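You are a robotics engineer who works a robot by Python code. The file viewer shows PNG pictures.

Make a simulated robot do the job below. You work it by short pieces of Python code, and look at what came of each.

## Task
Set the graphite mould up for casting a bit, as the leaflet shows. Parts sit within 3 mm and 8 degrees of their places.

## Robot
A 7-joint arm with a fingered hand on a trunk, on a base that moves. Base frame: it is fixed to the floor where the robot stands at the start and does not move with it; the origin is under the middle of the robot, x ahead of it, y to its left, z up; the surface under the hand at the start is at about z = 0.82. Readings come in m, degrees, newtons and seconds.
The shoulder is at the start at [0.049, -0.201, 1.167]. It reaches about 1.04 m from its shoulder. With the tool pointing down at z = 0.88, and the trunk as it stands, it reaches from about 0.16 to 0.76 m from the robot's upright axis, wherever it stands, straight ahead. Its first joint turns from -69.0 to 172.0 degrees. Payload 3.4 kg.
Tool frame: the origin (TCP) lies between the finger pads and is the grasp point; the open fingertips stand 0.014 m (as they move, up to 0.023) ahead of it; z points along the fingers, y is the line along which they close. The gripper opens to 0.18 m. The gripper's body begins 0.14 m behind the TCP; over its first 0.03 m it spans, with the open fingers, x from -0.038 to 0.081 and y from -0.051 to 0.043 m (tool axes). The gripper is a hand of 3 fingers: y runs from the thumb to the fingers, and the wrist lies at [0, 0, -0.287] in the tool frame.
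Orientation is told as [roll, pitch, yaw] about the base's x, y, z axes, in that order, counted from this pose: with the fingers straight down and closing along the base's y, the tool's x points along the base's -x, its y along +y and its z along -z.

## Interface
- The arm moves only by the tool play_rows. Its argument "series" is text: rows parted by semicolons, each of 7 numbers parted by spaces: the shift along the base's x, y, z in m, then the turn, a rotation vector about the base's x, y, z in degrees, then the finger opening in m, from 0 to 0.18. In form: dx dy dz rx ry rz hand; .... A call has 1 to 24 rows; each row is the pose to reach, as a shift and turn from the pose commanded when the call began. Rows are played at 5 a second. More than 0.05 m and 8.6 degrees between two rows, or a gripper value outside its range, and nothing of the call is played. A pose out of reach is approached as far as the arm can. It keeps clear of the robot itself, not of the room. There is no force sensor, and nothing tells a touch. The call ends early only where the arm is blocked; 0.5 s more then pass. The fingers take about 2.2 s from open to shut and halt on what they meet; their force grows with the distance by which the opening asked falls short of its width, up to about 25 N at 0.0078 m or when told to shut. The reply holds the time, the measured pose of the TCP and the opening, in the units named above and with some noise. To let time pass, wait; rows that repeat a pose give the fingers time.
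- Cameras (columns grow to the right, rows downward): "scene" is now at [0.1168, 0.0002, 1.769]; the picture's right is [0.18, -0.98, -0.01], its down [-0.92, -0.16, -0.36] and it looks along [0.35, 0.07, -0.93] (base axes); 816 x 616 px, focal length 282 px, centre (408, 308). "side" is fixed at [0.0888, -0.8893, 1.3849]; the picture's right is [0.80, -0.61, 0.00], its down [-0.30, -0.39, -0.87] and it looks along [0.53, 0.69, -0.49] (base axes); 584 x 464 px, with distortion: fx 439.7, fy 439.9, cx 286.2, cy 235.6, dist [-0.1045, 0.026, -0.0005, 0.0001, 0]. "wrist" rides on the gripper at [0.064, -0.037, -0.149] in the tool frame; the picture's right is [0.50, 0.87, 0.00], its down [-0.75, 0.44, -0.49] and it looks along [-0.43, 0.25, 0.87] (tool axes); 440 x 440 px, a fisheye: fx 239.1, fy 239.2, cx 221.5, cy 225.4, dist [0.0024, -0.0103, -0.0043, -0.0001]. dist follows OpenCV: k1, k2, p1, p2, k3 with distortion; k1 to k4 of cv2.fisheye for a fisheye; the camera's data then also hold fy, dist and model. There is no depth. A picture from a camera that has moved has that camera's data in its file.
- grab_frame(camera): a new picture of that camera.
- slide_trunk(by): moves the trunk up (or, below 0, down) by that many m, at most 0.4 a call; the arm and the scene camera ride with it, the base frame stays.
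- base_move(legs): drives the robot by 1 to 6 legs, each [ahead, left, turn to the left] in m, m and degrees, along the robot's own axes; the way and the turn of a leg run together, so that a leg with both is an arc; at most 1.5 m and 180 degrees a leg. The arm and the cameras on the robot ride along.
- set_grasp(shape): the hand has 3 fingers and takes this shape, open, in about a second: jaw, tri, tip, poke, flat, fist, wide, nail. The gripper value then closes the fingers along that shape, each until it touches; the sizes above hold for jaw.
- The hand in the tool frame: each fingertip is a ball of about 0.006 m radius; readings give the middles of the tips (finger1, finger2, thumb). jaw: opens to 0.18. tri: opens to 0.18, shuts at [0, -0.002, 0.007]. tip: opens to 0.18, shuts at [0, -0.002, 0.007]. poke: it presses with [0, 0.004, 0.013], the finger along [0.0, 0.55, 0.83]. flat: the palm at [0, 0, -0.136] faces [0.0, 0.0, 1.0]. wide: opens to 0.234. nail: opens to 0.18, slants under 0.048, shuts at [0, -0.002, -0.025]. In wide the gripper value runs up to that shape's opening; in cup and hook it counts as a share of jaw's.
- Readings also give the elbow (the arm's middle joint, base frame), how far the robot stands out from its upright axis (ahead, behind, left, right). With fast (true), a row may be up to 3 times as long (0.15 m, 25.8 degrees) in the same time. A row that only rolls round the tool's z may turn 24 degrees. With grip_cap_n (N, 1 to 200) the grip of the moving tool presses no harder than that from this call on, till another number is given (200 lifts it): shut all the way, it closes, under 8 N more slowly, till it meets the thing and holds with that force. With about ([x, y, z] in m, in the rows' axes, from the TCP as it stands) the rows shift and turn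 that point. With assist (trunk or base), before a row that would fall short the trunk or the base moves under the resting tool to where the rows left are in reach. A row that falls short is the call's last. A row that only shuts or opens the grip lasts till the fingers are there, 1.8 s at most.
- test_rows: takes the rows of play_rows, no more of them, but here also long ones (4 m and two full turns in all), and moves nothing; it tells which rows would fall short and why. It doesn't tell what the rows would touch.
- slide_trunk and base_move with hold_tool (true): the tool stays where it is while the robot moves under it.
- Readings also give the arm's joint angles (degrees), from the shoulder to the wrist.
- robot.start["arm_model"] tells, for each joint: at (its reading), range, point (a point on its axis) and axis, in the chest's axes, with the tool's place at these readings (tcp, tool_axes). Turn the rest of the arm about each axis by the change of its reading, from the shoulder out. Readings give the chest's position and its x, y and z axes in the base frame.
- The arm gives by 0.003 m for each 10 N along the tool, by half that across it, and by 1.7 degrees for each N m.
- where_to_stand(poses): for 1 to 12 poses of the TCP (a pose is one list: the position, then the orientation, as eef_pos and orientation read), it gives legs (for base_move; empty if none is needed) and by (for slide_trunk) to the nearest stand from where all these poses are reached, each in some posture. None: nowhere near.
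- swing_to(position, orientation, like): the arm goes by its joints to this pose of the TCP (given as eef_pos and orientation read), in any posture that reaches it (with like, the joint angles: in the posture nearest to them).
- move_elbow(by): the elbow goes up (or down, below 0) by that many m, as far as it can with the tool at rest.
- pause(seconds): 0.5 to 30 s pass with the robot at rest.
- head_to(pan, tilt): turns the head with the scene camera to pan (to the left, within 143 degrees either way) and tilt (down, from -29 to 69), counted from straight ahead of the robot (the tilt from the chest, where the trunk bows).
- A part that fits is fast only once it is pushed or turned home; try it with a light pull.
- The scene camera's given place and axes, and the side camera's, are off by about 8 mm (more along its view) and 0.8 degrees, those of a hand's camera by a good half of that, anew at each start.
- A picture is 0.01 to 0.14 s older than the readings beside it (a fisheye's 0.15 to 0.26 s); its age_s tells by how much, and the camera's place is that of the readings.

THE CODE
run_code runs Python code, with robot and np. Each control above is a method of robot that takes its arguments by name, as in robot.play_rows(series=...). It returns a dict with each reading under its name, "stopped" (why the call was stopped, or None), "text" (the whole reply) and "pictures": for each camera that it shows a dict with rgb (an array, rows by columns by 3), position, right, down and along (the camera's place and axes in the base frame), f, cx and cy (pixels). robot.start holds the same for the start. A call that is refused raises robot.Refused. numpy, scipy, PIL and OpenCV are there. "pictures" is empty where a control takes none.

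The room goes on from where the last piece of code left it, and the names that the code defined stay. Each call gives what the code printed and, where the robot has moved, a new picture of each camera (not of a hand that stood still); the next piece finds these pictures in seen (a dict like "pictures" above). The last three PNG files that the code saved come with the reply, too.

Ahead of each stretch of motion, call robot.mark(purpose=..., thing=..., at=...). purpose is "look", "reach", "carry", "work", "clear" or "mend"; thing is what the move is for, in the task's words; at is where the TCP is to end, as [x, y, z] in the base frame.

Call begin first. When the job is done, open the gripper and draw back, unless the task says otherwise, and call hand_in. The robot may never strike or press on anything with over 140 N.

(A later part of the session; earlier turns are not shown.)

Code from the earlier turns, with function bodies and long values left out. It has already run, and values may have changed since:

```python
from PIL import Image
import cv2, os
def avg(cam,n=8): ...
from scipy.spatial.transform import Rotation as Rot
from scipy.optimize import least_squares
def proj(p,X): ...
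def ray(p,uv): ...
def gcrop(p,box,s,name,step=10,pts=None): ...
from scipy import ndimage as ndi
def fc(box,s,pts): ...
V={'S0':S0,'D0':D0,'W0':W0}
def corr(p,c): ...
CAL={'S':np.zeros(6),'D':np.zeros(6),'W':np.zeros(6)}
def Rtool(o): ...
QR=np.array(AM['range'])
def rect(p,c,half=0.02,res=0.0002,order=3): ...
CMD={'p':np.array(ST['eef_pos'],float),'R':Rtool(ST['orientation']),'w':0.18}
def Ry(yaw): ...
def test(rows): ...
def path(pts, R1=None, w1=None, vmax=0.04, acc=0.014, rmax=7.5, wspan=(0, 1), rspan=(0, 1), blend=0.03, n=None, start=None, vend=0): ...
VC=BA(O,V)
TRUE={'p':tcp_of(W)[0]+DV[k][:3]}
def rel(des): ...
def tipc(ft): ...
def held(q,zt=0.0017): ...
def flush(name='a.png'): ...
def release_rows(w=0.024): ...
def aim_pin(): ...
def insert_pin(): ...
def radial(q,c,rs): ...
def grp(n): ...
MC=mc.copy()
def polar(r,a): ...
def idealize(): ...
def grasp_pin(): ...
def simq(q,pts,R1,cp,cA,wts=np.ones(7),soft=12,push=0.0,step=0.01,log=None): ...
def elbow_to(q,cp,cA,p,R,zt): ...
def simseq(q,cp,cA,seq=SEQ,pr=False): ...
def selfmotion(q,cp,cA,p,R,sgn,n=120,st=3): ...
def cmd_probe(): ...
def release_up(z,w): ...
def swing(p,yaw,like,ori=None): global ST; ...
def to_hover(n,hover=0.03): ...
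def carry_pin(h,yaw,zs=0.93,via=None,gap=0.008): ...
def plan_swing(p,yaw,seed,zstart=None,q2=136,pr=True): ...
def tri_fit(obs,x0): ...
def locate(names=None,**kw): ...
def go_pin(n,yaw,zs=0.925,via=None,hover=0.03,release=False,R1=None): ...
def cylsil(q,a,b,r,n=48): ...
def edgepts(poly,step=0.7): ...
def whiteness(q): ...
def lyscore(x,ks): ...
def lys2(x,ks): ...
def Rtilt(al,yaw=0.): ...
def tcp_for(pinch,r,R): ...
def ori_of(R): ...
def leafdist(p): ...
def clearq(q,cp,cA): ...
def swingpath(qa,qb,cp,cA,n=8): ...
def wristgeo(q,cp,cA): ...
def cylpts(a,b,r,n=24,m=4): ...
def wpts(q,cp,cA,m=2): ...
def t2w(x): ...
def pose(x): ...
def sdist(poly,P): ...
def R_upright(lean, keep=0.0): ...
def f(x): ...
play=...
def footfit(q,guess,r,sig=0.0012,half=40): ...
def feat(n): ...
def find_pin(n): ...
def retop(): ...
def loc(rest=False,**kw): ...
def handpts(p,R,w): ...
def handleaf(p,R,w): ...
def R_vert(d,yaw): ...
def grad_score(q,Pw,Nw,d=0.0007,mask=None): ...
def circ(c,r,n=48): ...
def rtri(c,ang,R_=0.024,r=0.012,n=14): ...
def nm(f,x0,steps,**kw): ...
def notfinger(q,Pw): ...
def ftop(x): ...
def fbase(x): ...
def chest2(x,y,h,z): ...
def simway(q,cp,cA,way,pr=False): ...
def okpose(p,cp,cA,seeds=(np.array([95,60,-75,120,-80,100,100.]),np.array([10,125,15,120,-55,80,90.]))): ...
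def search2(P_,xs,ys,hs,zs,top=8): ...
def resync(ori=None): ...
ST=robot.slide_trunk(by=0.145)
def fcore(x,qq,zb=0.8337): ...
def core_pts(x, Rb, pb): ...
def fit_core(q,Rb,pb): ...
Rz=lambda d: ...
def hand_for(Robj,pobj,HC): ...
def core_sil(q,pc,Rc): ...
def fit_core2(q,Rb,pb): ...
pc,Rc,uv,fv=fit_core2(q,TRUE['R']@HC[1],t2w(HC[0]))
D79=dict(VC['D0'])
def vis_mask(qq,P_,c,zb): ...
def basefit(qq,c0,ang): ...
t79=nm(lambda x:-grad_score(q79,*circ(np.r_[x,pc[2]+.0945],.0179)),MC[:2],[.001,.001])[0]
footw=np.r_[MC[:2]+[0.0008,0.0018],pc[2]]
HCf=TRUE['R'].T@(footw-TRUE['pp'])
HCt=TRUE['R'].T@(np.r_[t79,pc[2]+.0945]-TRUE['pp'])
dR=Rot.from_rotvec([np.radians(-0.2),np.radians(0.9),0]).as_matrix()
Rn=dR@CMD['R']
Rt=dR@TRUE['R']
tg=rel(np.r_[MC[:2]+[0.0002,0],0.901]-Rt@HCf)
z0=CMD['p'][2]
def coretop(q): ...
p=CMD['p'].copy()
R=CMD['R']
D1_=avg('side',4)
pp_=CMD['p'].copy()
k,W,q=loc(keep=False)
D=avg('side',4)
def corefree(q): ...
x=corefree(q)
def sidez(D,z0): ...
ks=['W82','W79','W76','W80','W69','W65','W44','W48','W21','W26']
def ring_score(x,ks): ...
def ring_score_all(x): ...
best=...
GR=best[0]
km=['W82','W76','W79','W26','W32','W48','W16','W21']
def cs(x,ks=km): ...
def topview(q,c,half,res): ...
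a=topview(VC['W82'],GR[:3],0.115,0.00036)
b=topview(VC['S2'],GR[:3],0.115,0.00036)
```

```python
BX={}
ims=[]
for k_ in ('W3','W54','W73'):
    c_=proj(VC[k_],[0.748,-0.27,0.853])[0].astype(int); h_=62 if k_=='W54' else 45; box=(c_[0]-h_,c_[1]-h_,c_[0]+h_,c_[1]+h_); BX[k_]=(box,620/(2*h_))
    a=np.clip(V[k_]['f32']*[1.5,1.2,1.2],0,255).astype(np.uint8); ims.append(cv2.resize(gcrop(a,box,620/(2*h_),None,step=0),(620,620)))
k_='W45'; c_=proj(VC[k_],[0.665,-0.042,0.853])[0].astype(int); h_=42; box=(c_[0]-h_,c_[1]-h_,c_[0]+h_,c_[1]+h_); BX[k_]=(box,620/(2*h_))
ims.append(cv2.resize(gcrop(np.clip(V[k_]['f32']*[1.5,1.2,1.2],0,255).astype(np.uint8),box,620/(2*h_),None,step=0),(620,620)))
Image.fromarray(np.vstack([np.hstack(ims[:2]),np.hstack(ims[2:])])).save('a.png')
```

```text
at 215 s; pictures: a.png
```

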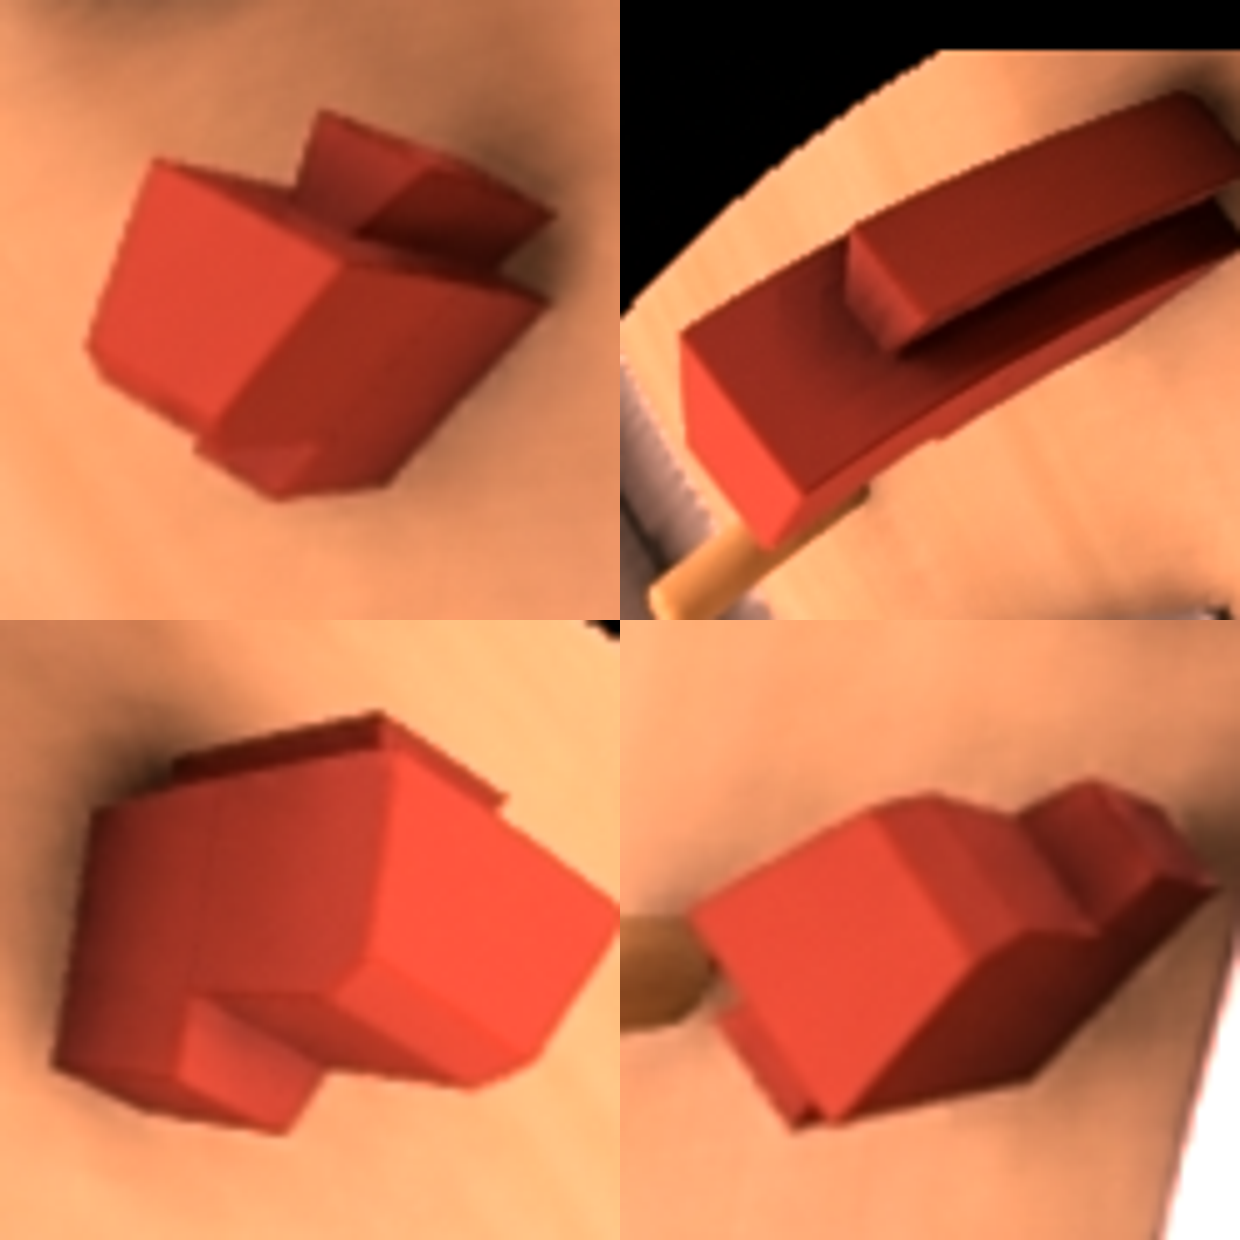

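```python
SN=['a','k','d1','d2','d3','H','Hc','Hl','Hr','e','n1','n2']; sh0=np.array([.014,.2,.02,.025,.035,.066,.058,.03,.048,.008,.005,.008])
def redv(sh):
    a,k_,d1,d2,d3,H_,Hc,Hl,Hr,e,n1,n2=sh; w=lambda d:a-k_*d; o={}
    for s,c in ((1,'+'),(-1,'-')):
        o.update({'TO'+c:(0,s*a,H_),'TI'+c:(-d1,s*w(d1),H_),'CH'+c:(-d2,s*w(d2),Hc),'LG'+c:(-d2,s*w(d2),Hl),'LI'+c:(-d3,s*w(d3),Hl),'BI'+c:(-d3,s*w(d3),0),'BO'+c:(0,s*a,0),'RT'+c:(e,s*n2,Hr),'RN'+c:(0,s*n1,Hr),'RB'+c:(e,s*n2,0),'NB'+c:(0,s*n1,0)})
    return {k:np.array(v) for k,v in o.items()}
ob={'W3':({'TO+':(155,157),'TO-':(340,262),'TI+':(86,347),'TI-':(216,415),'CH+':(101,380),'LI+':(194,450),'LI-':(277,502),'LG-':(320,442),'BI-':(388,485),'BO-':(552,300),'RT+':(323,109),'RT-':(444,167),'RN-':(357,232),'RB-':(557,214)},(0,0)),
'W54':({'TO+':(682,335),'TO-':(805,492),'TI+':(688,445),'TI-':(768,549),'RT+':(853,226),'RT-':(930,325),'RN-':(898,354)},(620,0)),
'W73':({'TO+':(395,748),'TI+':(368,958),'TI-':(535,1060),'CH+':(325,994),'CH-':(478,1090),'LG+':(190,992),'LI+':(178,1073),'LI-':(288,1135),'BI+':(52,1061),'BO+':(92,810),'RT+':(382,711),'RT-':(508,795),'RB+':(174,764)},(0,620)),
'W45':({'TO+':(833,1124),'TO-':(690,914),'TI+':(969,961),'TI-':(873,810),'CH+':(1022,932),'CH-':(930,793),'LG+':(1095,935),'LI+':(1165,872),'LI-':(1092,778),'BI+':(1215,885),'BO+':(1030,1080),'RT+':(792,1134),'RT-':(717,1020)},(620,620))}
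def f(x):
    v=redv(x[:12]); r=[]
    for i,(k_,(o,off)) in enumerate(ob.items()):
        px,py,an=x[12:15] if k_!='W45' else x[15:18]; dd=x[18+3*i:21+3*i]
        Pw=np.array([v[n] for n in o])@Rz(np.degrees(an)).T+[px,py,0.8197]+dd
        r+=list(((proj(VC[k_],Pw)-np.array(fc(BX[k_][0],BX[k_][1],np.array(list(o.values()))-off)))/.3).ravel())+list(dd/(.0005 if k_ in('W3','W45') else .002))
    return np.array(r)
s=least_squares(f,np.r_[sh0,.74,-.272,np.radians(190),.675,-.035,np.radians(35),np.zeros(12)],loss='soft_l1',x_scale=1e-3); SH=s.x[:12]
print(dict(zip(SN,(SH*1000).round(1).tolist())),s.x[12:18],np.degrees(s.x[[14,17]]),s.x[18:]*1000,np.abs(s.fun).mean())
RV=redv(SH); RED={'B':s.x[12:15].copy(),'A':s.x[15:18].copy()}
def faces(v):
    F=[]
    for c in '+-': F+=[[v[n+c] for n in ('BO','TO','TI','CH','LG','LI','BI')],[v[n+c] for n in ('NB','RN','RT','RB')]]
    for m,n in (('BO','TO'),('TO','TI'),('TI','CH'),('CH','LG'),('LG','LI'),('LI','BI'),('BI','BO'),('RN','RT'),('RT','RB'),('RB','NB')): F.append([v[m+'+'],v[n+'+'],v[n+'-'],v[m+'-']])
    return [np.array(f_) for f_ in F]
RF=faces(RV)
def red_render(q,p,R,box,ss=4):
    im=np.zeros(((box[3]-box[1])*ss,(box[2]-box[0])*ss),np.uint8)
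    for f_ in RF:
        f2=np.vstack([np.linspace(a,b,4,endpoint=False) for a,b in zip(f_,np.roll(f_,-1,0))])
        uv=(proj(q,p+f2@R.T)-box[:2]+.5)*ss-.5; cv2.fillPoly(im,[np.round(uv*16).astype(np.int32)],255,cv2.LINE_AA,4)
    return cv2.resize(im.astype(np.float32)/255,(box[2]-box[0],box[3]-box[1]),interpolation=cv2.INTER_AREA)
def redness(q):
    a=q['f32']; return np.clip(((a[:,:,0]-a[:,:,1])/(a[:,:,0]+8)-0.27)/0.2,0,1)
def red_cost(q,p,R,box,valid=None):
    m=ndi.gaussian_filter(red_render(q,p,R,box),.7); d=(m-redness({'f32':q['f32'][box[1]:box[3],box[0]:box[2]]}))**2
    return (d*valid[box[1]:box[3],box[0]:box[2]]).sum() if valid is not None else d.sum()
def boxof(q,p,R,pad=7):
    uv=proj(q,p+np.array(list(RV.values()))@R.T); h_,w_=q['f32'].shape[:2]; return (int(max(0,uv[:,0].min()-pad)),int(max(0,uv[:,1].min()-pad)),int(min(w_,uv[:,0].max()+pad)),int(min(h_,uv[:,1].max()+pad)))
ksC=['W1','W2','D0','S0']; res=[]
for an in range(0,360,30):
    p0=np.r_[np.array([.806,-.577])+Rz(an)[:2,0]*.011,.8197]; bx={k_:boxof(VC[k_],np.array([.806,-.577,.8197]),np.eye(3),10) for k_ in ksC}
    res.append((sum(red_cost(VC[k_],p0,Rz(an),bx[k_]) for k_ in ksC),an,p0))
_,an,p0=min(res,key=lambda t:t[0]); x,fv=nm(lambda x:sum(red_cost(VC[k_],np.r_[x[:2],.8197],Rz(np.degrees(x[2])),bx[k_]) for k_ in ksC),[*p0[:2],np.radians(an)],[.002,.002,.1]); RED['C']=x; print(x,np.degrees(x[2]),fv)
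ims=[]
for k_ in ('W2','D0'):
    b=bx[k_]; ims.append(cv2.resize(gcrop(VC[k_],b,8,None,step=0,pts=proj(VC[k_],np.r_[x[:2],.8197]+np.array(list(RV.values()))@Rz(np.degrees(x[2])).T)),(400,400)))
Image.fromarray(np.hstack(ims)).save('a.png')
```

```text
{'a': 13.5, 'k': 194.0, 'd1': 20.2, 'd2': 24.3, 'd3': 33.4, 'H': 64.7, 'Hc': 59.4, 'Hl': 33.0, 'Hr': 47.5, 'e': 10.8, 'n1': 5.2, 'n2': 7.9} [ 0.7362 -0.2723  3.3549  0.6714 -0.0336  0.707 ] [192.2196  40.5084] [-0.0714  0.0077 -0.0127 -0.0739  1.8352 -0.7968  1.5095 -2.1855  1.1936 -0.      0.     -0.1029] 1.029821609823689
[ 0.8039 -0.5626  1.6436] 94.1739548778486 590.7412109375
at 215 s; pictures: a.png
```

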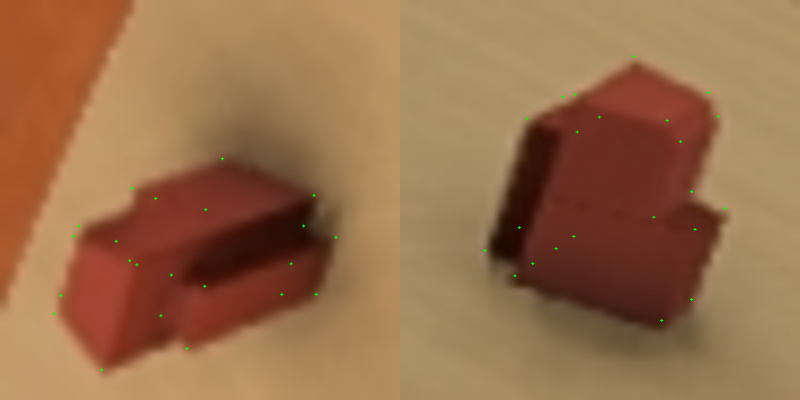

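```python
import inspect
from PIL import Image
S_=avg('scene',6); D_=avg('side',6); W_=avg('wrist',4)
Image.fromarray(np.clip(S_['f32'],0,255).astype('uint8')).resize((1632,1232),Image.LANCZOS).save('s.png')
Image.fromarray(np.clip(D_['f32'],0,255).astype('uint8')).resize((1168,928),Image.LANCZOS).save('d.png')
Image.fromarray(np.clip(W_['f32'],0,255).astype('uint8')).resize((880,880),Image.LANCZOS).save('w.png')
print({k:v for k,v in S_.items() if k not in('rgb','f32')})
```

```text
{'position': array([0.2275, 0.1178, 1.8204]), 'right': array([ 0.3785, -0.9256, -0.0048]), 'down': array([-0.864 , -0.3514, -0.3604]), 'along': array([ 0.3319,  0.1405, -0.9328]), 'f': 281.7, 'cx': 408.0, 'cy': 308.0, 'age_s': 0.1}
at 215 s; pictures: s.png, d.png, w.png
```

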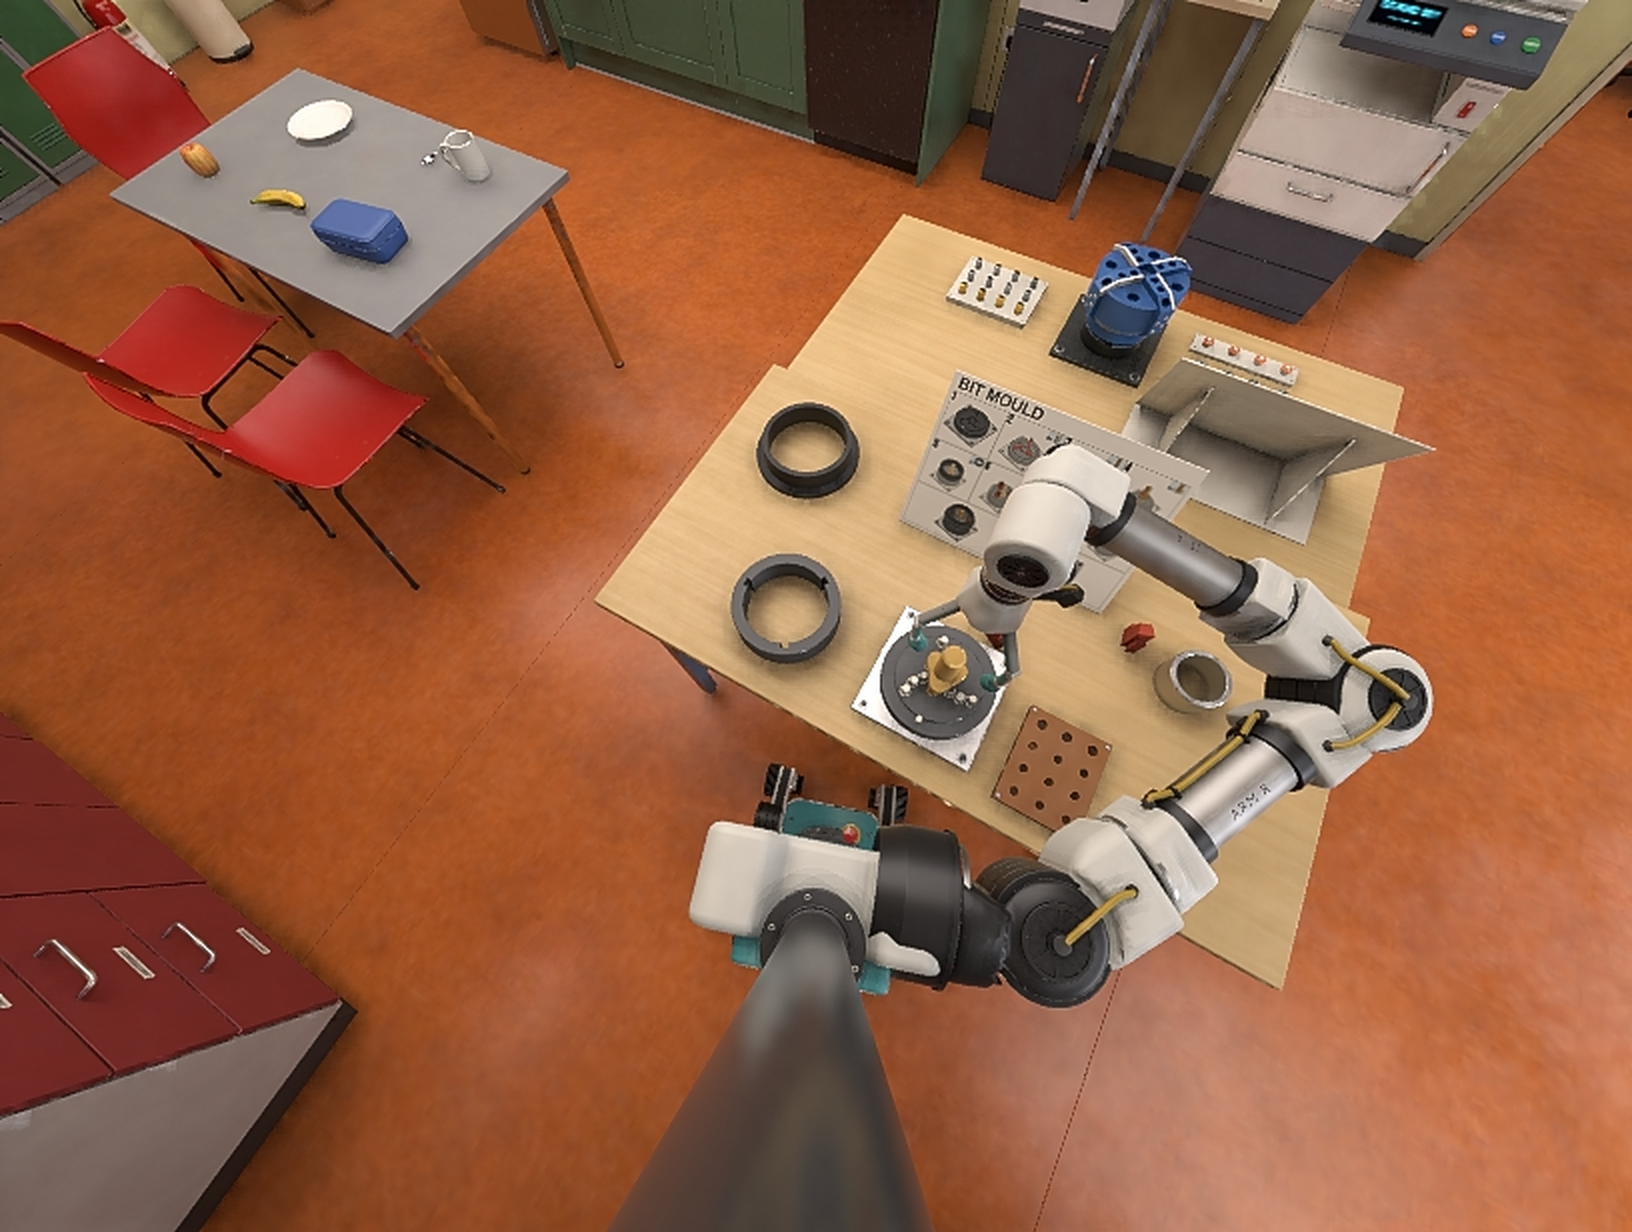

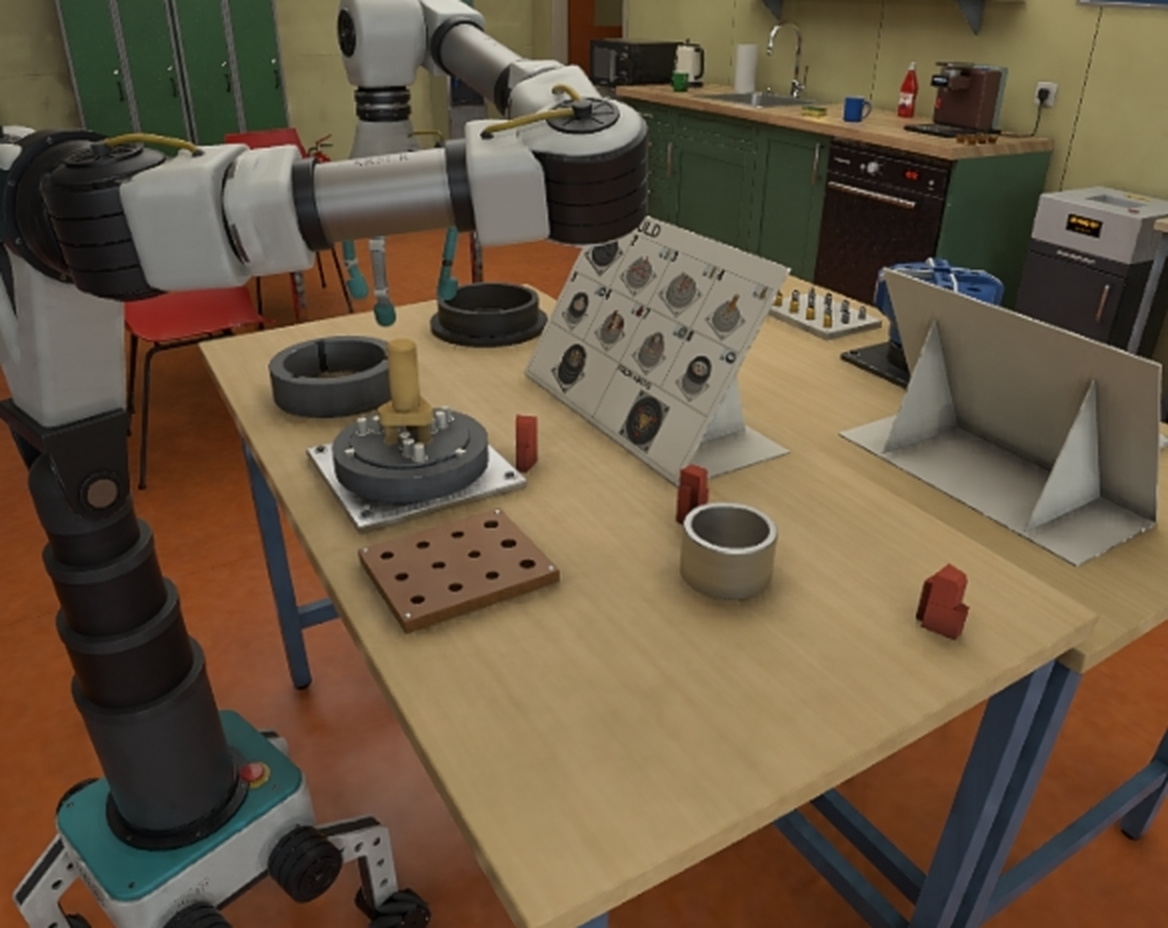

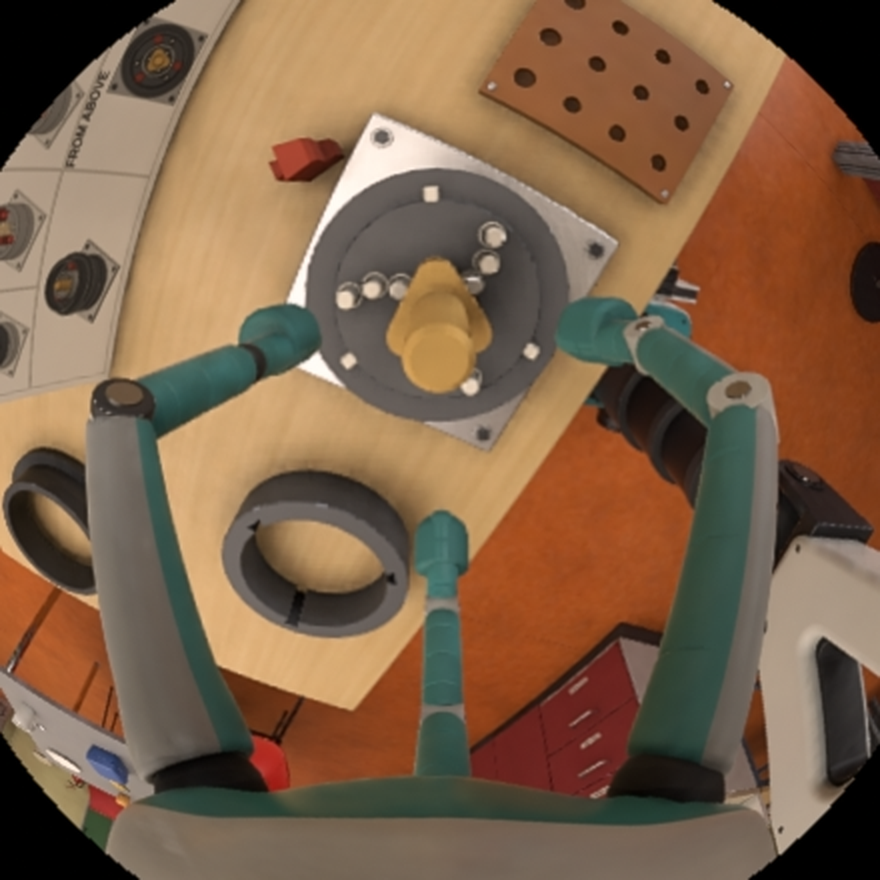

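```python
qn=np.array(ST['joint angles']); cp0=np.array(ST['chest position']); cA0=np.array(ST['chest axes'])
print(GR, RED)
def P3(xy,z): return np.array([xy[0],xy[1],z])
gc=(0.5631,0.3331)
wayR=[('ringhov',P3(gc,1.0),112.8),('ring',P3(gc,0.858),112.8),('up',P3(gc,1.05),105),('over',P3(MC,1.05),83),('set',P3(MC,0.90),83),('up',P3(MC,1.03),83)]
print('current'); q,r=simway(qn,cp0,cA0,wayR,pr=True); print(r)
wayB=[]
for n,xy in (('A',(0.6714,-0.0336)),('B',(0.7362,-0.2723)),('C',(0.8039,-0.5626)),('S',(0.699,-0.375))):
    wayB+=[(n+'h',P3(xy,0.98),60),(n,P3(xy,0.88),60),(n+'u',P3(xy,1.0),60),('m',P3(MC,1.03),60),('m',P3(MC,0.93),60),('m',P3(MC,1.03),60)]
q2,r=simway(q,cp0,cA0,wayB,pr=True); print(r)
print(QR)
```

```text
[0.5631 0.3331 0.8723 0.0997 0.0781] {'B': array([ 0.7362, -0.2723,  3.3549]), 'A': array([ 0.6714, -0.0336,  0.707 ]), 'C': array([ 0.8039, -0.5626,  1.6436])}
current
   ringhov [ 96.   5. -83.  85. -87.  97.  69.] [ 0.61 -0.01  1.24] 11.5 0.0
   ring [ 86.   6. -91.  85. -97.  87.  69.] [ 0.6  -0.02  1.17] 20.1 0.0
   up [101.   5. -82.  83. -83. 100.  76.] [ 0.6  -0.01  1.28] 15.2 0.0
   over [100.  52. -78. 124. -76. 102.  93.] [ 0.54 -0.31  1.26] 12.9 0.0
   set [ 86.  54. -87. 127. -95.  90.  92.] [ 0.54 -0.32  1.19] 15.8 0.0
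   up [ 99.  52. -80. 125. -78. 100.  93.] [ 0.54 -0.31  1.25] 15.1 0.0
(11.5, 1.17, 0.0)
   Ah [ 94.  59. -84. 106. -87.  97.  89.] [ 0.51 -0.35  1.23] 15.4 0.0
   A [ 86.  59. -88. 106. -94.  87.  89.] [ 0.51 -0.35  1.19] 21.6 0.0
   Au [ 96.  59. -84. 105. -86.  98.  89.] [ 0.51 -0.35  1.24] 16.5 0.0
   m [101.  52. -81. 125. -78.  99. 116.] [ 0.54 -0.31  1.26] 15.7 0.0
   m [ 91.  54. -88. 127. -90.  91. 116.] [ 0.54 -0.32  1.21] 16.8 0.0
   m [101.  52. -82. 125. -78.  99. 116.] [ 0.54 -0.31  1.26] 16.3 0.0
   Bh [ 95.  78. -85.  87. -90.  97.  51.] [ 0.41 -0.43  1.23] 15.3 0.0
   B [ 87.  78. -90.  87. -91.  84.  51.] [ 0.41 -0.43  1.21] 22.2 0.0
   Bu [ 97.  77. -85.  86. -90. 100.  51.] [ 0.42 -0.42  1.23] 15.3 0.0
   m [102.  53. -83. 125. -78.  98. 116.] [ 0.54 -0.32  1.26] 14.4 0.0
   m [ 92.  54. -89. 127. -90.  91. 116.] [ 0.54 -0.32  1.22] 16.8 0.0
   m [102.  53. -83. 125. -77.  98. 115.] [ 0.54 -0.32  1.26] 16.9 0.0
   Ch [100.  60. -87.   7. -99.  95. -11.] [ 0.51 -0.35  1.25] 5.5 0.0003
   C [ 85.  60. -82.   7. -92.  86. -11.] [ 0.51 -0.35  1.19] 5.5 0.0
   Cu [ 103.   58.  -85.    4. -102.   96.  -12.] [ 0.51 -0.34  1.26] 2.2 0.0005
   m [ 99.  52. -80. 125. -78. 100. 116.] [ 0.54 -0.31  1.25] 12.5 0.0082
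   m [ 90.  54. -86. 127. -91.  92. 116.] [ 0.54 -0.32  1.21] 16.8 0.0
   m [100.  52. -81. 125. -78. 100. 116.] [ 0.54 -0.31  1.26] 15.5 0.0
   Sh [ 94.  88. -83.  84. -91.  98.  38.] [ 0.35 -0.45  1.22] 14.3 0.0
   S [ 86.  88. -90.  84. -89.  83.  38.] [ 0.35 -0.45  1.21] 22.2 0.0
   Su [ 96.  88. -82.  84. -91. 101.  38.] [ 0.35 -0.45  1.23] 14.4 0.0
   m [100.  52. -81. 125. -78. 100. 116.] [ 0.54 -0.31  1.26] 13.3 0.0
   m [ 91.  54. -87. 127. -90.  92. 116.] [ 0.54 -0.32  1.21] 16.8 0.0
   m [101.  52. -82. 125. -78.  99. 116.] [ 0.54 -0.31  1.26] 16.0 0.0
(2.2, 1.19, 0.0082)
[[ -66.  170.]
 [ -23.  147.]
 [-147.  147.]
 [   2.  144.]
 [-164.  164.]
 [-115.  115.]
 [-172.  172.]]
at 215 s; pictures: none, as the robot has not moved
```

```python
def stage2(x,y,h,pr=False):
    cp,cA=chest2(x,y,h,1.2195)
    dh=h-12.1; hp=np.array([x,y,0])+Rz(dh)@(CMD['p']-[0.1477,0.0962,0])
    way=[('ringhov',P3(gc,1.0),112.8),('ring',P3(gc,0.858),112.8),('up',P3(gc,1.05),105),('over',P3(MC,1.05),83),('set',P3(MC,0.90),83),('up',P3(MC,1.03),83)]
    for n,xy,a,ph,b in (('B',(0.7362,-0.2723),42,293,143),('A',(0.6714,-0.0336),130.5,53,143),('C',(0.8039,-0.5626),184,173,263),('S',(0.699,-0.375),215,None,203)):
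        m=MC[:2]+(0.066*np.array([np.cos(np.radians(ph)),np.sin(np.radians(ph))]) if ph else 0)
        way+=[(n+'h',P3(xy,0.98),a),(n,P3(xy,0.88),a),(n+'u',P3(xy,1.0),a),('m',P3(m,1.03 if ph else 1.06),b),('m',P3(m,0.93),b),('m',P3(m,1.03),b)]
    return hp.round(3),simway(qn,cp,cA,way,pr=pr)[1]
for c in [(0.148,-0.05,40),(0.12,-0.05,42),(0.14,0.0,20),(0.148,0.0,12),(0.13,-0.02,25),(0.12,-0.03,30),(0.148,0.03,12)]:
    print(c,stage2(*c))
print(stage2(0.13,-0.03,35,True))
print(stage2(0.148,0.02,12,True))
```

```text
(0.148, -0.05, 40) (array([0.522, 0.074, 1.06 ]), (6.5, 1.17, 0.0))
(0.12, -0.05, 42) (array([0.49 , 0.087, 1.06 ]), (7.7, 1.17, 0.0))
(0.14, 0.0, 20) (array([ 0.534, -0.011,  1.06 ]), (11.5, 1.17, 0.0))
(0.148, 0.0, 12) (array([ 0.537, -0.066,  1.06 ]), (11.5, 1.18, 0.0))
(0.13, -0.02, 25) (array([0.524, 0.003, 1.06 ]), (11.4, 1.17, 0.0))
(0.12, -0.03, 30) (array([0.51 , 0.027, 1.06 ]), (11.1, 1.17, 0.0))
(0.148, 0.03, 12) (array([ 0.537, -0.036,  1.06 ]), (11.6, 1.18, 0.0))
   ringhov [ 94.  15. -84.  74. -89.  98.  71.] [ 0.62 -0.01  1.24] 11.4 0.0
   ring [ 84.  15. -89.  74. -97.  87.  71.] [ 0.62 -0.02  1.17] 20.0 0.0
   up [ 99.  14. -83.  72. -86. 100.  78.] [ 0.61 -0.01  1.27] 14.5 0.0
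   over [ 99.  58. -79. 122. -77. 102. 109.] [ 0.63 -0.3   1.26] 12.7 0.0
   set [ 86.  60. -88. 126. -94.  89. 108.] [ 0.63 -0.31  1.2 ] 16.0 0.0
   up [ 98.  58. -81. 123. -79. 100. 108.] [ 0.63 -0.3   1.25] 14.9 0.0
   Bh [ 94.  99. -85. 100. -89.  98.  84.] [ 0.47 -0.51  1.22] 14.4 0.0
   B [ 88.  99. -95. 100. -91.  82.  84.] [ 0.47 -0.51  1.22] 22.2 0.0
   Bu [ 95.  98. -83.  99. -89. 101.  84.] [ 0.47 -0.5   1.22] 13.9 0.0
   m [ 97.  70. -80. 125. -79. 102.  39.] [ 0.6  -0.37  1.24] 12.7 0.0
   m [ 88.  72. -86. 128. -90.  91.  38.] [ 0.59 -0.38  1.21] 16.1 0.0
   m [ 98.  70. -81. 125. -79. 102.  39.] [ 0.6  -0.37  1.24] 13.5 0.0
   Ah [ 93.  71. -84. 109. -87.  97.  33.] [ 0.6  -0.38  1.23] 14.5 0.0
   A [ 85.  72. -89. 109. -94.  85.  33.] [ 0.59 -0.38  1.2 ] 22.0 0.0
   Au [ 95.  71. -84. 109. -86.  99.  33.] [ 0.6  -0.38  1.23] 16.0 0.0
   m [ 98.  51. -83. 112. -81. 100.  44.] [ 0.64 -0.26  1.26] 15.0 0.0
   m [ 90.  53. -88. 114. -90.  91.  44.] [ 0.64 -0.26  1.21] 17.9 0.0
   m [ 99.  51. -84. 112. -81.  99.  44.] [ 0.64 -0.26  1.26] 15.5 0.0
   Ch [  95.  102.  -83.   55.  -97.   99. -107.] [ 0.45 -0.52  1.22] 12.9 0.0
   C [  94.  102. -101.   55.  -86.   83. -106.] [ 0.45 -0.52  1.21] 21.3 0.0
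   Cu [  95.  101.  -78.   54. -100.  102. -107.] [ 0.45 -0.52  1.22] 13.0 0.0
   m [ 99.  52. -80. 131. -76.  99. -58.] [ 0.64 -0.26  1.26] 10.7 0.0
   m [ 89.  53. -87. 133. -90.  92. -58.] [ 0.64 -0.27  1.21] 10.9 0.0
   m [ 99.  52. -81. 131. -76.  99. -58.] [ 0.64 -0.26  1.26] 11.2 0.0
   Sh [  95.  112.  -84.  101.  -90.   99. -102.] [ 0.38 -0.54  1.22] 10.4 0.0
   S [  93.  112.  -98.  101.  -92.   84. -102.] [ 0.38 -0.54  1.21] 21.2 0.0
   Su [  94.  112.  -81.  100.  -89.  102. -102.] [ 0.39 -0.54  1.22] 13.4 0.0
   m [ 98.  57. -76. 122. -76. 105. -11.] [ 0.63 -0.29  1.25] 9.7 0.0
   m [ 86.  60. -83. 126. -91.  93. -12.] [ 0.63 -0.31  1.2 ] 13.1 0.0
   m [ 96.  58. -79. 123. -79. 101. -11.] [ 0.63 -0.3   1.25] 13.6 0.0
(array([0.514, 0.061, 1.06 ]), (9.7, 1.17, 0.0))
   ringhov [ 96.  -6. -85.  68. -88.  96.  64.] [ 0.57 -0.02  1.25] 11.6 0.0
   ring [ 85.  -6. -92.  68. -95.  86.  64.] [ 0.57 -0.02  1.18] 16.8 0.0
   up [100.  -7. -83.  66. -84.  99.  71.] [ 0.57 -0.01  1.28] 16.0 0.0
   over [ 99.  38. -79. 116. -78. 101.  98.] [ 0.57 -0.31  1.27] 14.1 0.0
   set [ 86.  40. -89. 119. -94.  90.  98.] [ 0.57 -0.32  1.19] 16.8 0.0
   up [ 98.  39. -82. 117. -80.  99.  98.] [ 0.57 -0.31  1.26] 16.2 0.0
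   Bh [ 93.  70. -85.  89. -89.  97.  79.] [ 0.45 -0.48  1.23] 15.8 0.0
   B [ 85.  70. -89.  89. -92.  85.  79.] [ 0.45 -0.48  1.2 ] 21.9 0.0
   Bu [ 95.  70. -84.  89. -89.  99.  79.] [ 0.45 -0.48  1.23] 15.7 0.0
   m [ 97.  49. -81. 118. -80. 100.  29.] [ 0.54 -0.37  1.25] 14.7 0.0
   m [ 88.  50. -86. 120. -91.  92.  29.] [ 0.54 -0.38  1.21] 17.5 0.0
   m [ 98.  49. -82. 118. -80. 100.  29.] [ 0.54 -0.37  1.26] 15.4 0.0
   Ah [ 94.  47. -86. 100. -87.  96.  25.] [ 0.55 -0.36  1.23] 16.2 0.0
   A [ 86.  47. -90. 100. -94.  87.  25.] [ 0.55 -0.37  1.19] 22.1 0.0
   Au [ 96.  47. -85. 100. -86.  97.  25.] [ 0.55 -0.36  1.24] 17.7 0.0
   m [ 99.  31. -84. 105. -81.  98.  35.] [ 0.59 -0.26  1.27] 17.0 0.0
   m [ 91.  32. -89. 108. -90.  91.  35.] [ 0.59 -0.27  1.22] 19.4 0.0
   m [ 99.  31. -84. 105. -81.  98.  34.] [ 0.59 -0.26  1.27] 17.5 0.0
   Ch [  96.   69.  -86.   37.  -96.   96. -114.] [ 0.45 -0.47  1.24] 15.3 0.0
   C [  83.   69.  -86.   38.  -89.   86. -113.] [ 0.45 -0.47  1.2 ] 22.3 0.0
   Cu [  98.   68.  -86.   37.  -97.   98. -114.] [ 0.46 -0.47  1.24] 16.6 0.0
   m [101.  35. -83. 125. -76.  95. -70.] [ 0.58 -0.29  1.28] 13.7 0.0
   m [ 92.  35. -91. 128. -89.  89. -69.] [ 0.58 -0.29  1.23] 16.5 0.0
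   m [101.  35. -83. 125. -76.  95. -70.] [ 0.58 -0.29  1.28] 16.8 0.0
   Sh [  96.   83.  -88.   90.  -89.   97. -105.] [ 0.37 -0.52  1.23] 16.5 0.0
   S [  88.   83.  -94.   90.  -90.   83. -105.] [ 0.37 -0.52  1.21] 22.5 0.0
   Su [  98.   82.  -87.   90.  -89.  100. -105.] [ 0.38 -0.52  1.23] 15.3 0.0
   m [104.  39. -85. 115. -75.  98. -23.] [ 0.57 -0.31  1.3 ] 13.8 0.0
   m [ 94.  40. -92. 119. -89.  88. -21.] [ 0.57 -0.32  1.23] 19.7 0.0
   m [102.  39. -87. 117. -78.  95. -22.] [ 0.57 -0.32  1.28] 19.7 0.0
(array([ 0.537, -0.046,  1.06 ]), (11.6, 1.18, 0.0))
at 215 s; pictures: none, as the robot has not moved
```

```python
rows=path([P3((0.553,0.22),1.04),P3(gc,0.985),P3(gc,0.925)],Ry(112.8),blend=[0.08,0.04],rspan=(0,0.85))
test(rows)
robot.mark(purpose='reach',thing='gauge ring',at=[0.563,0.333,0.86])
ST=robot.set_grasp(shape='wide'); print(ST['text'])
CMD['w']=0.234
rows=path([P3((0.553,0.22),1.04),P3(gc,0.985),P3(gc,0.925)],Ry(112.8),blend=[0.08,0.04],rspan=(0,0.85))
print(len(rows)); 
for w in (0.234,0.22,0.21,0.2,0.19,0.18):
    print(w, robot.test_rows(series='0 0 0 0 0 0 %.3f'%w)['text'])
```

```text
every row is in reach
fingertips at the last pose, as now bent (base frame): [[0.556, 0.277, 0.918], [0.518, 0.367, 0.918], [0.615, 0.355, 0.918]]
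t: 215.6
eef_pos: [0.5362, 0.0306, 1.0598]
orientation: [0.9, 0.0, 80.4]
width: 0.2341
shape: wide
fingertips: [[0.1068, 0.0616, -0.0089], [-0.1067, 0.0621, -0.0096], [0.0, -0.1251, -0.0093]]
joint angles: [98.8, 51.1, -75.1, 122.3, -75.6, 104.4, 95.1]
elbow: [0.5442, -0.3107, 1.2528]
trunk travel left (down, up): [-0.328, 0.214]
robot x, y, heading: [0.1477, 0.0962, 12.1]
stands out: [0.49, 0.287, 0.255, 0.561]
chest position: [0.1698, 0.0975, 1.2195]
chest axes: [[0.9766, 0.208, -0.0544], [-0.2081, 0.9781, 0.0043], [0.0541, 0.0071, 0.9985]]
head pan, tilt: [10.2, 68.8]
13
0.234 every row is in reach
fingertips at the last pose, as now bent (base frame): [[0.458, -0.065, 1.07], [0.493, 0.146, 1.071], [0.66, 0.01, 1.068]]
0.22 every row is in reach
fingertips at the last pose, as now bent (base frame): [[0.458, -0.065, 1.07], [0.493, 0.146, 1.071], [0.66, 0.01, 1.068]]
0.21 every row is in reach
fingertips at the last pose, as now bent (base frame): [[0.458, -0.065, 1.07], [0.493, 0.146, 1.071], [0.66, 0.01, 1.068]]
0.2 every row is in reach
fingertips at the last pose, as now bent (base frame): [[0.458, -0.065, 1.07], [0.493, 0.146, 1.071], [0.66, 0.01, 1.068]]
0.19 every row is in reach
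fingertips at the last pose, as now bent (base frame): [[0.458, -0.065, 1.07], [0.493, 0.146, 1.071], [0.66, 0.01, 1.068]]
0.18 every row is in reach
fingertips at the last pose, as now bent (base frame): [[0.458, -0.065, 1.07], [0.493, 0.146, 1.071], [0.66, 0.01, 1.068]]
at 216 s; pictures: scene, wrist, side
```

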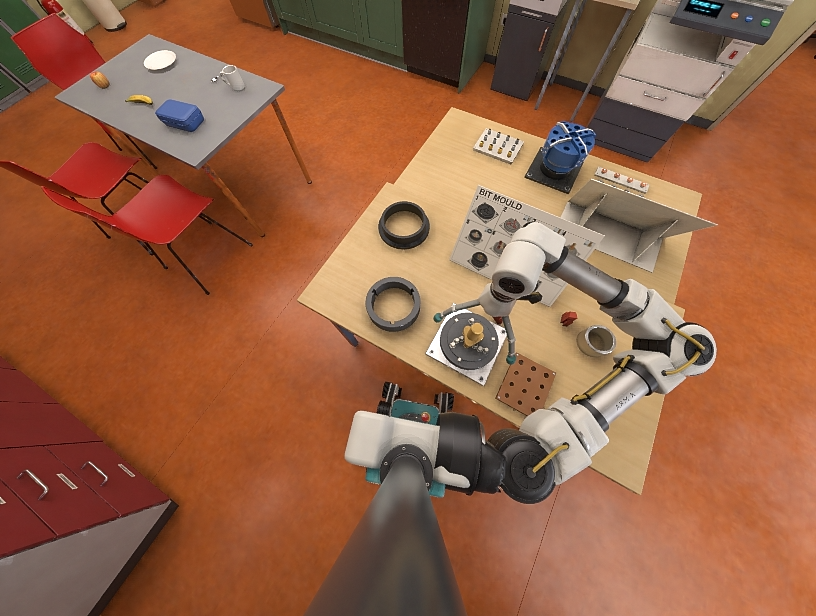

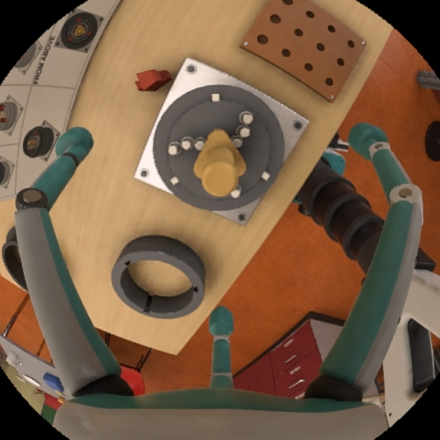

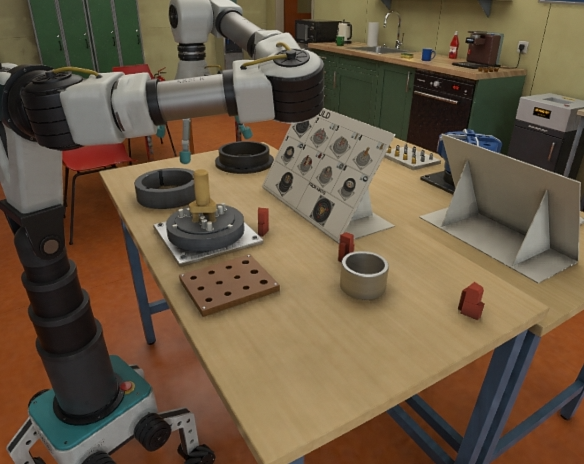

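```python
W=avg('wrist',5); q=corr(W,CAL['W'])
gcrop(W,(0,100,140,260),5,'a.png'); gcrop(W,(320,100,440,260),5,'b.png')
Rt=Rtool(ST['orientation']); pt=np.array(ST['eef_pos'])
def fing_plane(q,uv,ang,pt,Rt):
    d=ray(q,np.atleast_2d(uv))@Rt; o=(q['position']-pt)@Rt; a=np.radians(ang); n=np.array([-np.sin(a),np.cos(a),0])
    X=o+d*(-(o@n)/(d@n))[:,None]; return np.c_[X@[np.cos(a),np.sin(a),0],X[:,2]]
print(fing_plane(q,[[32,200],[78,141],[60,165]],270,pt,Rt)); print(fing_plane(q,[[404,194],[365,137]],30,pt,Rt))
print(proj(q,pt+np.array(ST['fingertips'])@Rt.T))
```

```text
[[ 0.0889 -0.0839]
 [ 0.1126 -0.0069]
 [ 0.0989 -0.0474]]
[[ 0.0907 -0.0816]
 [ 0.1169 -0.0081]]
[[372.2433 133.8907]
 [220.1799 324.3849]
 [ 63.3535 135.4458]]
at 216 s; pictures: a.png, b.png
```

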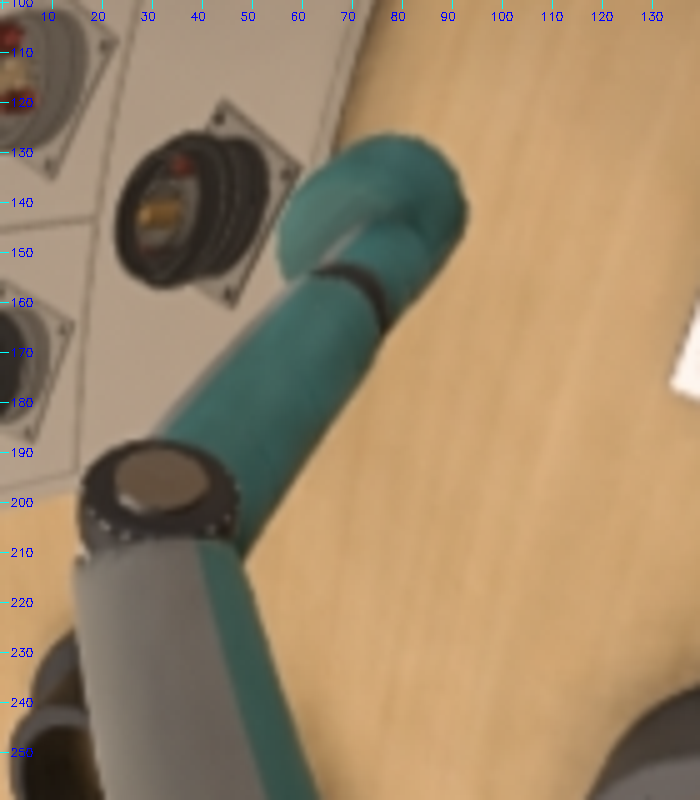

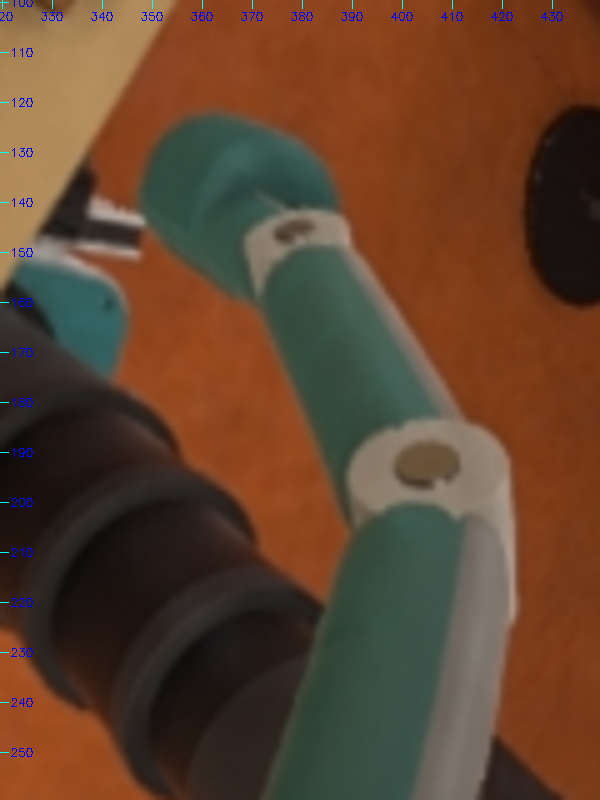

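```python
robot.mark(purpose='reach',thing='gauge ring',at=[0.563,0.333,0.858])
rows=path([P3((0.553,0.22),1.04),P3(gc,0.98),P3(gc,0.895)],Ry(112.8),blend=[0.08,0.04],rspan=(0,0.85))
r=play(rows)
W=avg('wrist',6); q=corr(W,CAL['W']); VC['W83']=q
print(ST['eef_pos'],ST['orientation'],CMD['p'])
def ringpts(x,ang0):
    P1,_=circ(x[:3],x[3],90); P2,_=circ(x[:3],x[4],90)
    S=[]
    for k in range(3):
        a=np.radians(ang0+120*k); e=np.array([np.cos(a),np.sin(a),0]); t=np.array([-e[1],e[0],0])
        for rr,tt in ((0.078,0.006),(0.078,-0.006),(0.088,0.009),(0.088,-0.009)): S.append(np.array(x[:3])+e*rr+t*tt)
    return np.r_[P1,P2,S]
gcrop(q,(0,0,440,440),2.5,'a.png',step=0,pts=proj(q,ringpts(GR,82.8)))
```

```text
t 218.9 pos [0.5632, 0.333, 0.8953] ori [0.0, -0.1, 112.6] w 0.2341 q [88.3, 6.0, -91.3, 85.6, -94.3, 87.9, 69.0] base [0.1478, 0.0961, 12.1] stopped None
   err mm [ 0.1 -0.1  0.3] deg [ 0.09  0.04 -0.2 ]
[0.5632, 0.333, 0.8953] [0.0, -0.1, 112.6] [0.5631 0.3331 0.895 ]
at 219 s; pictures: scene, wrist, side, a.png
```

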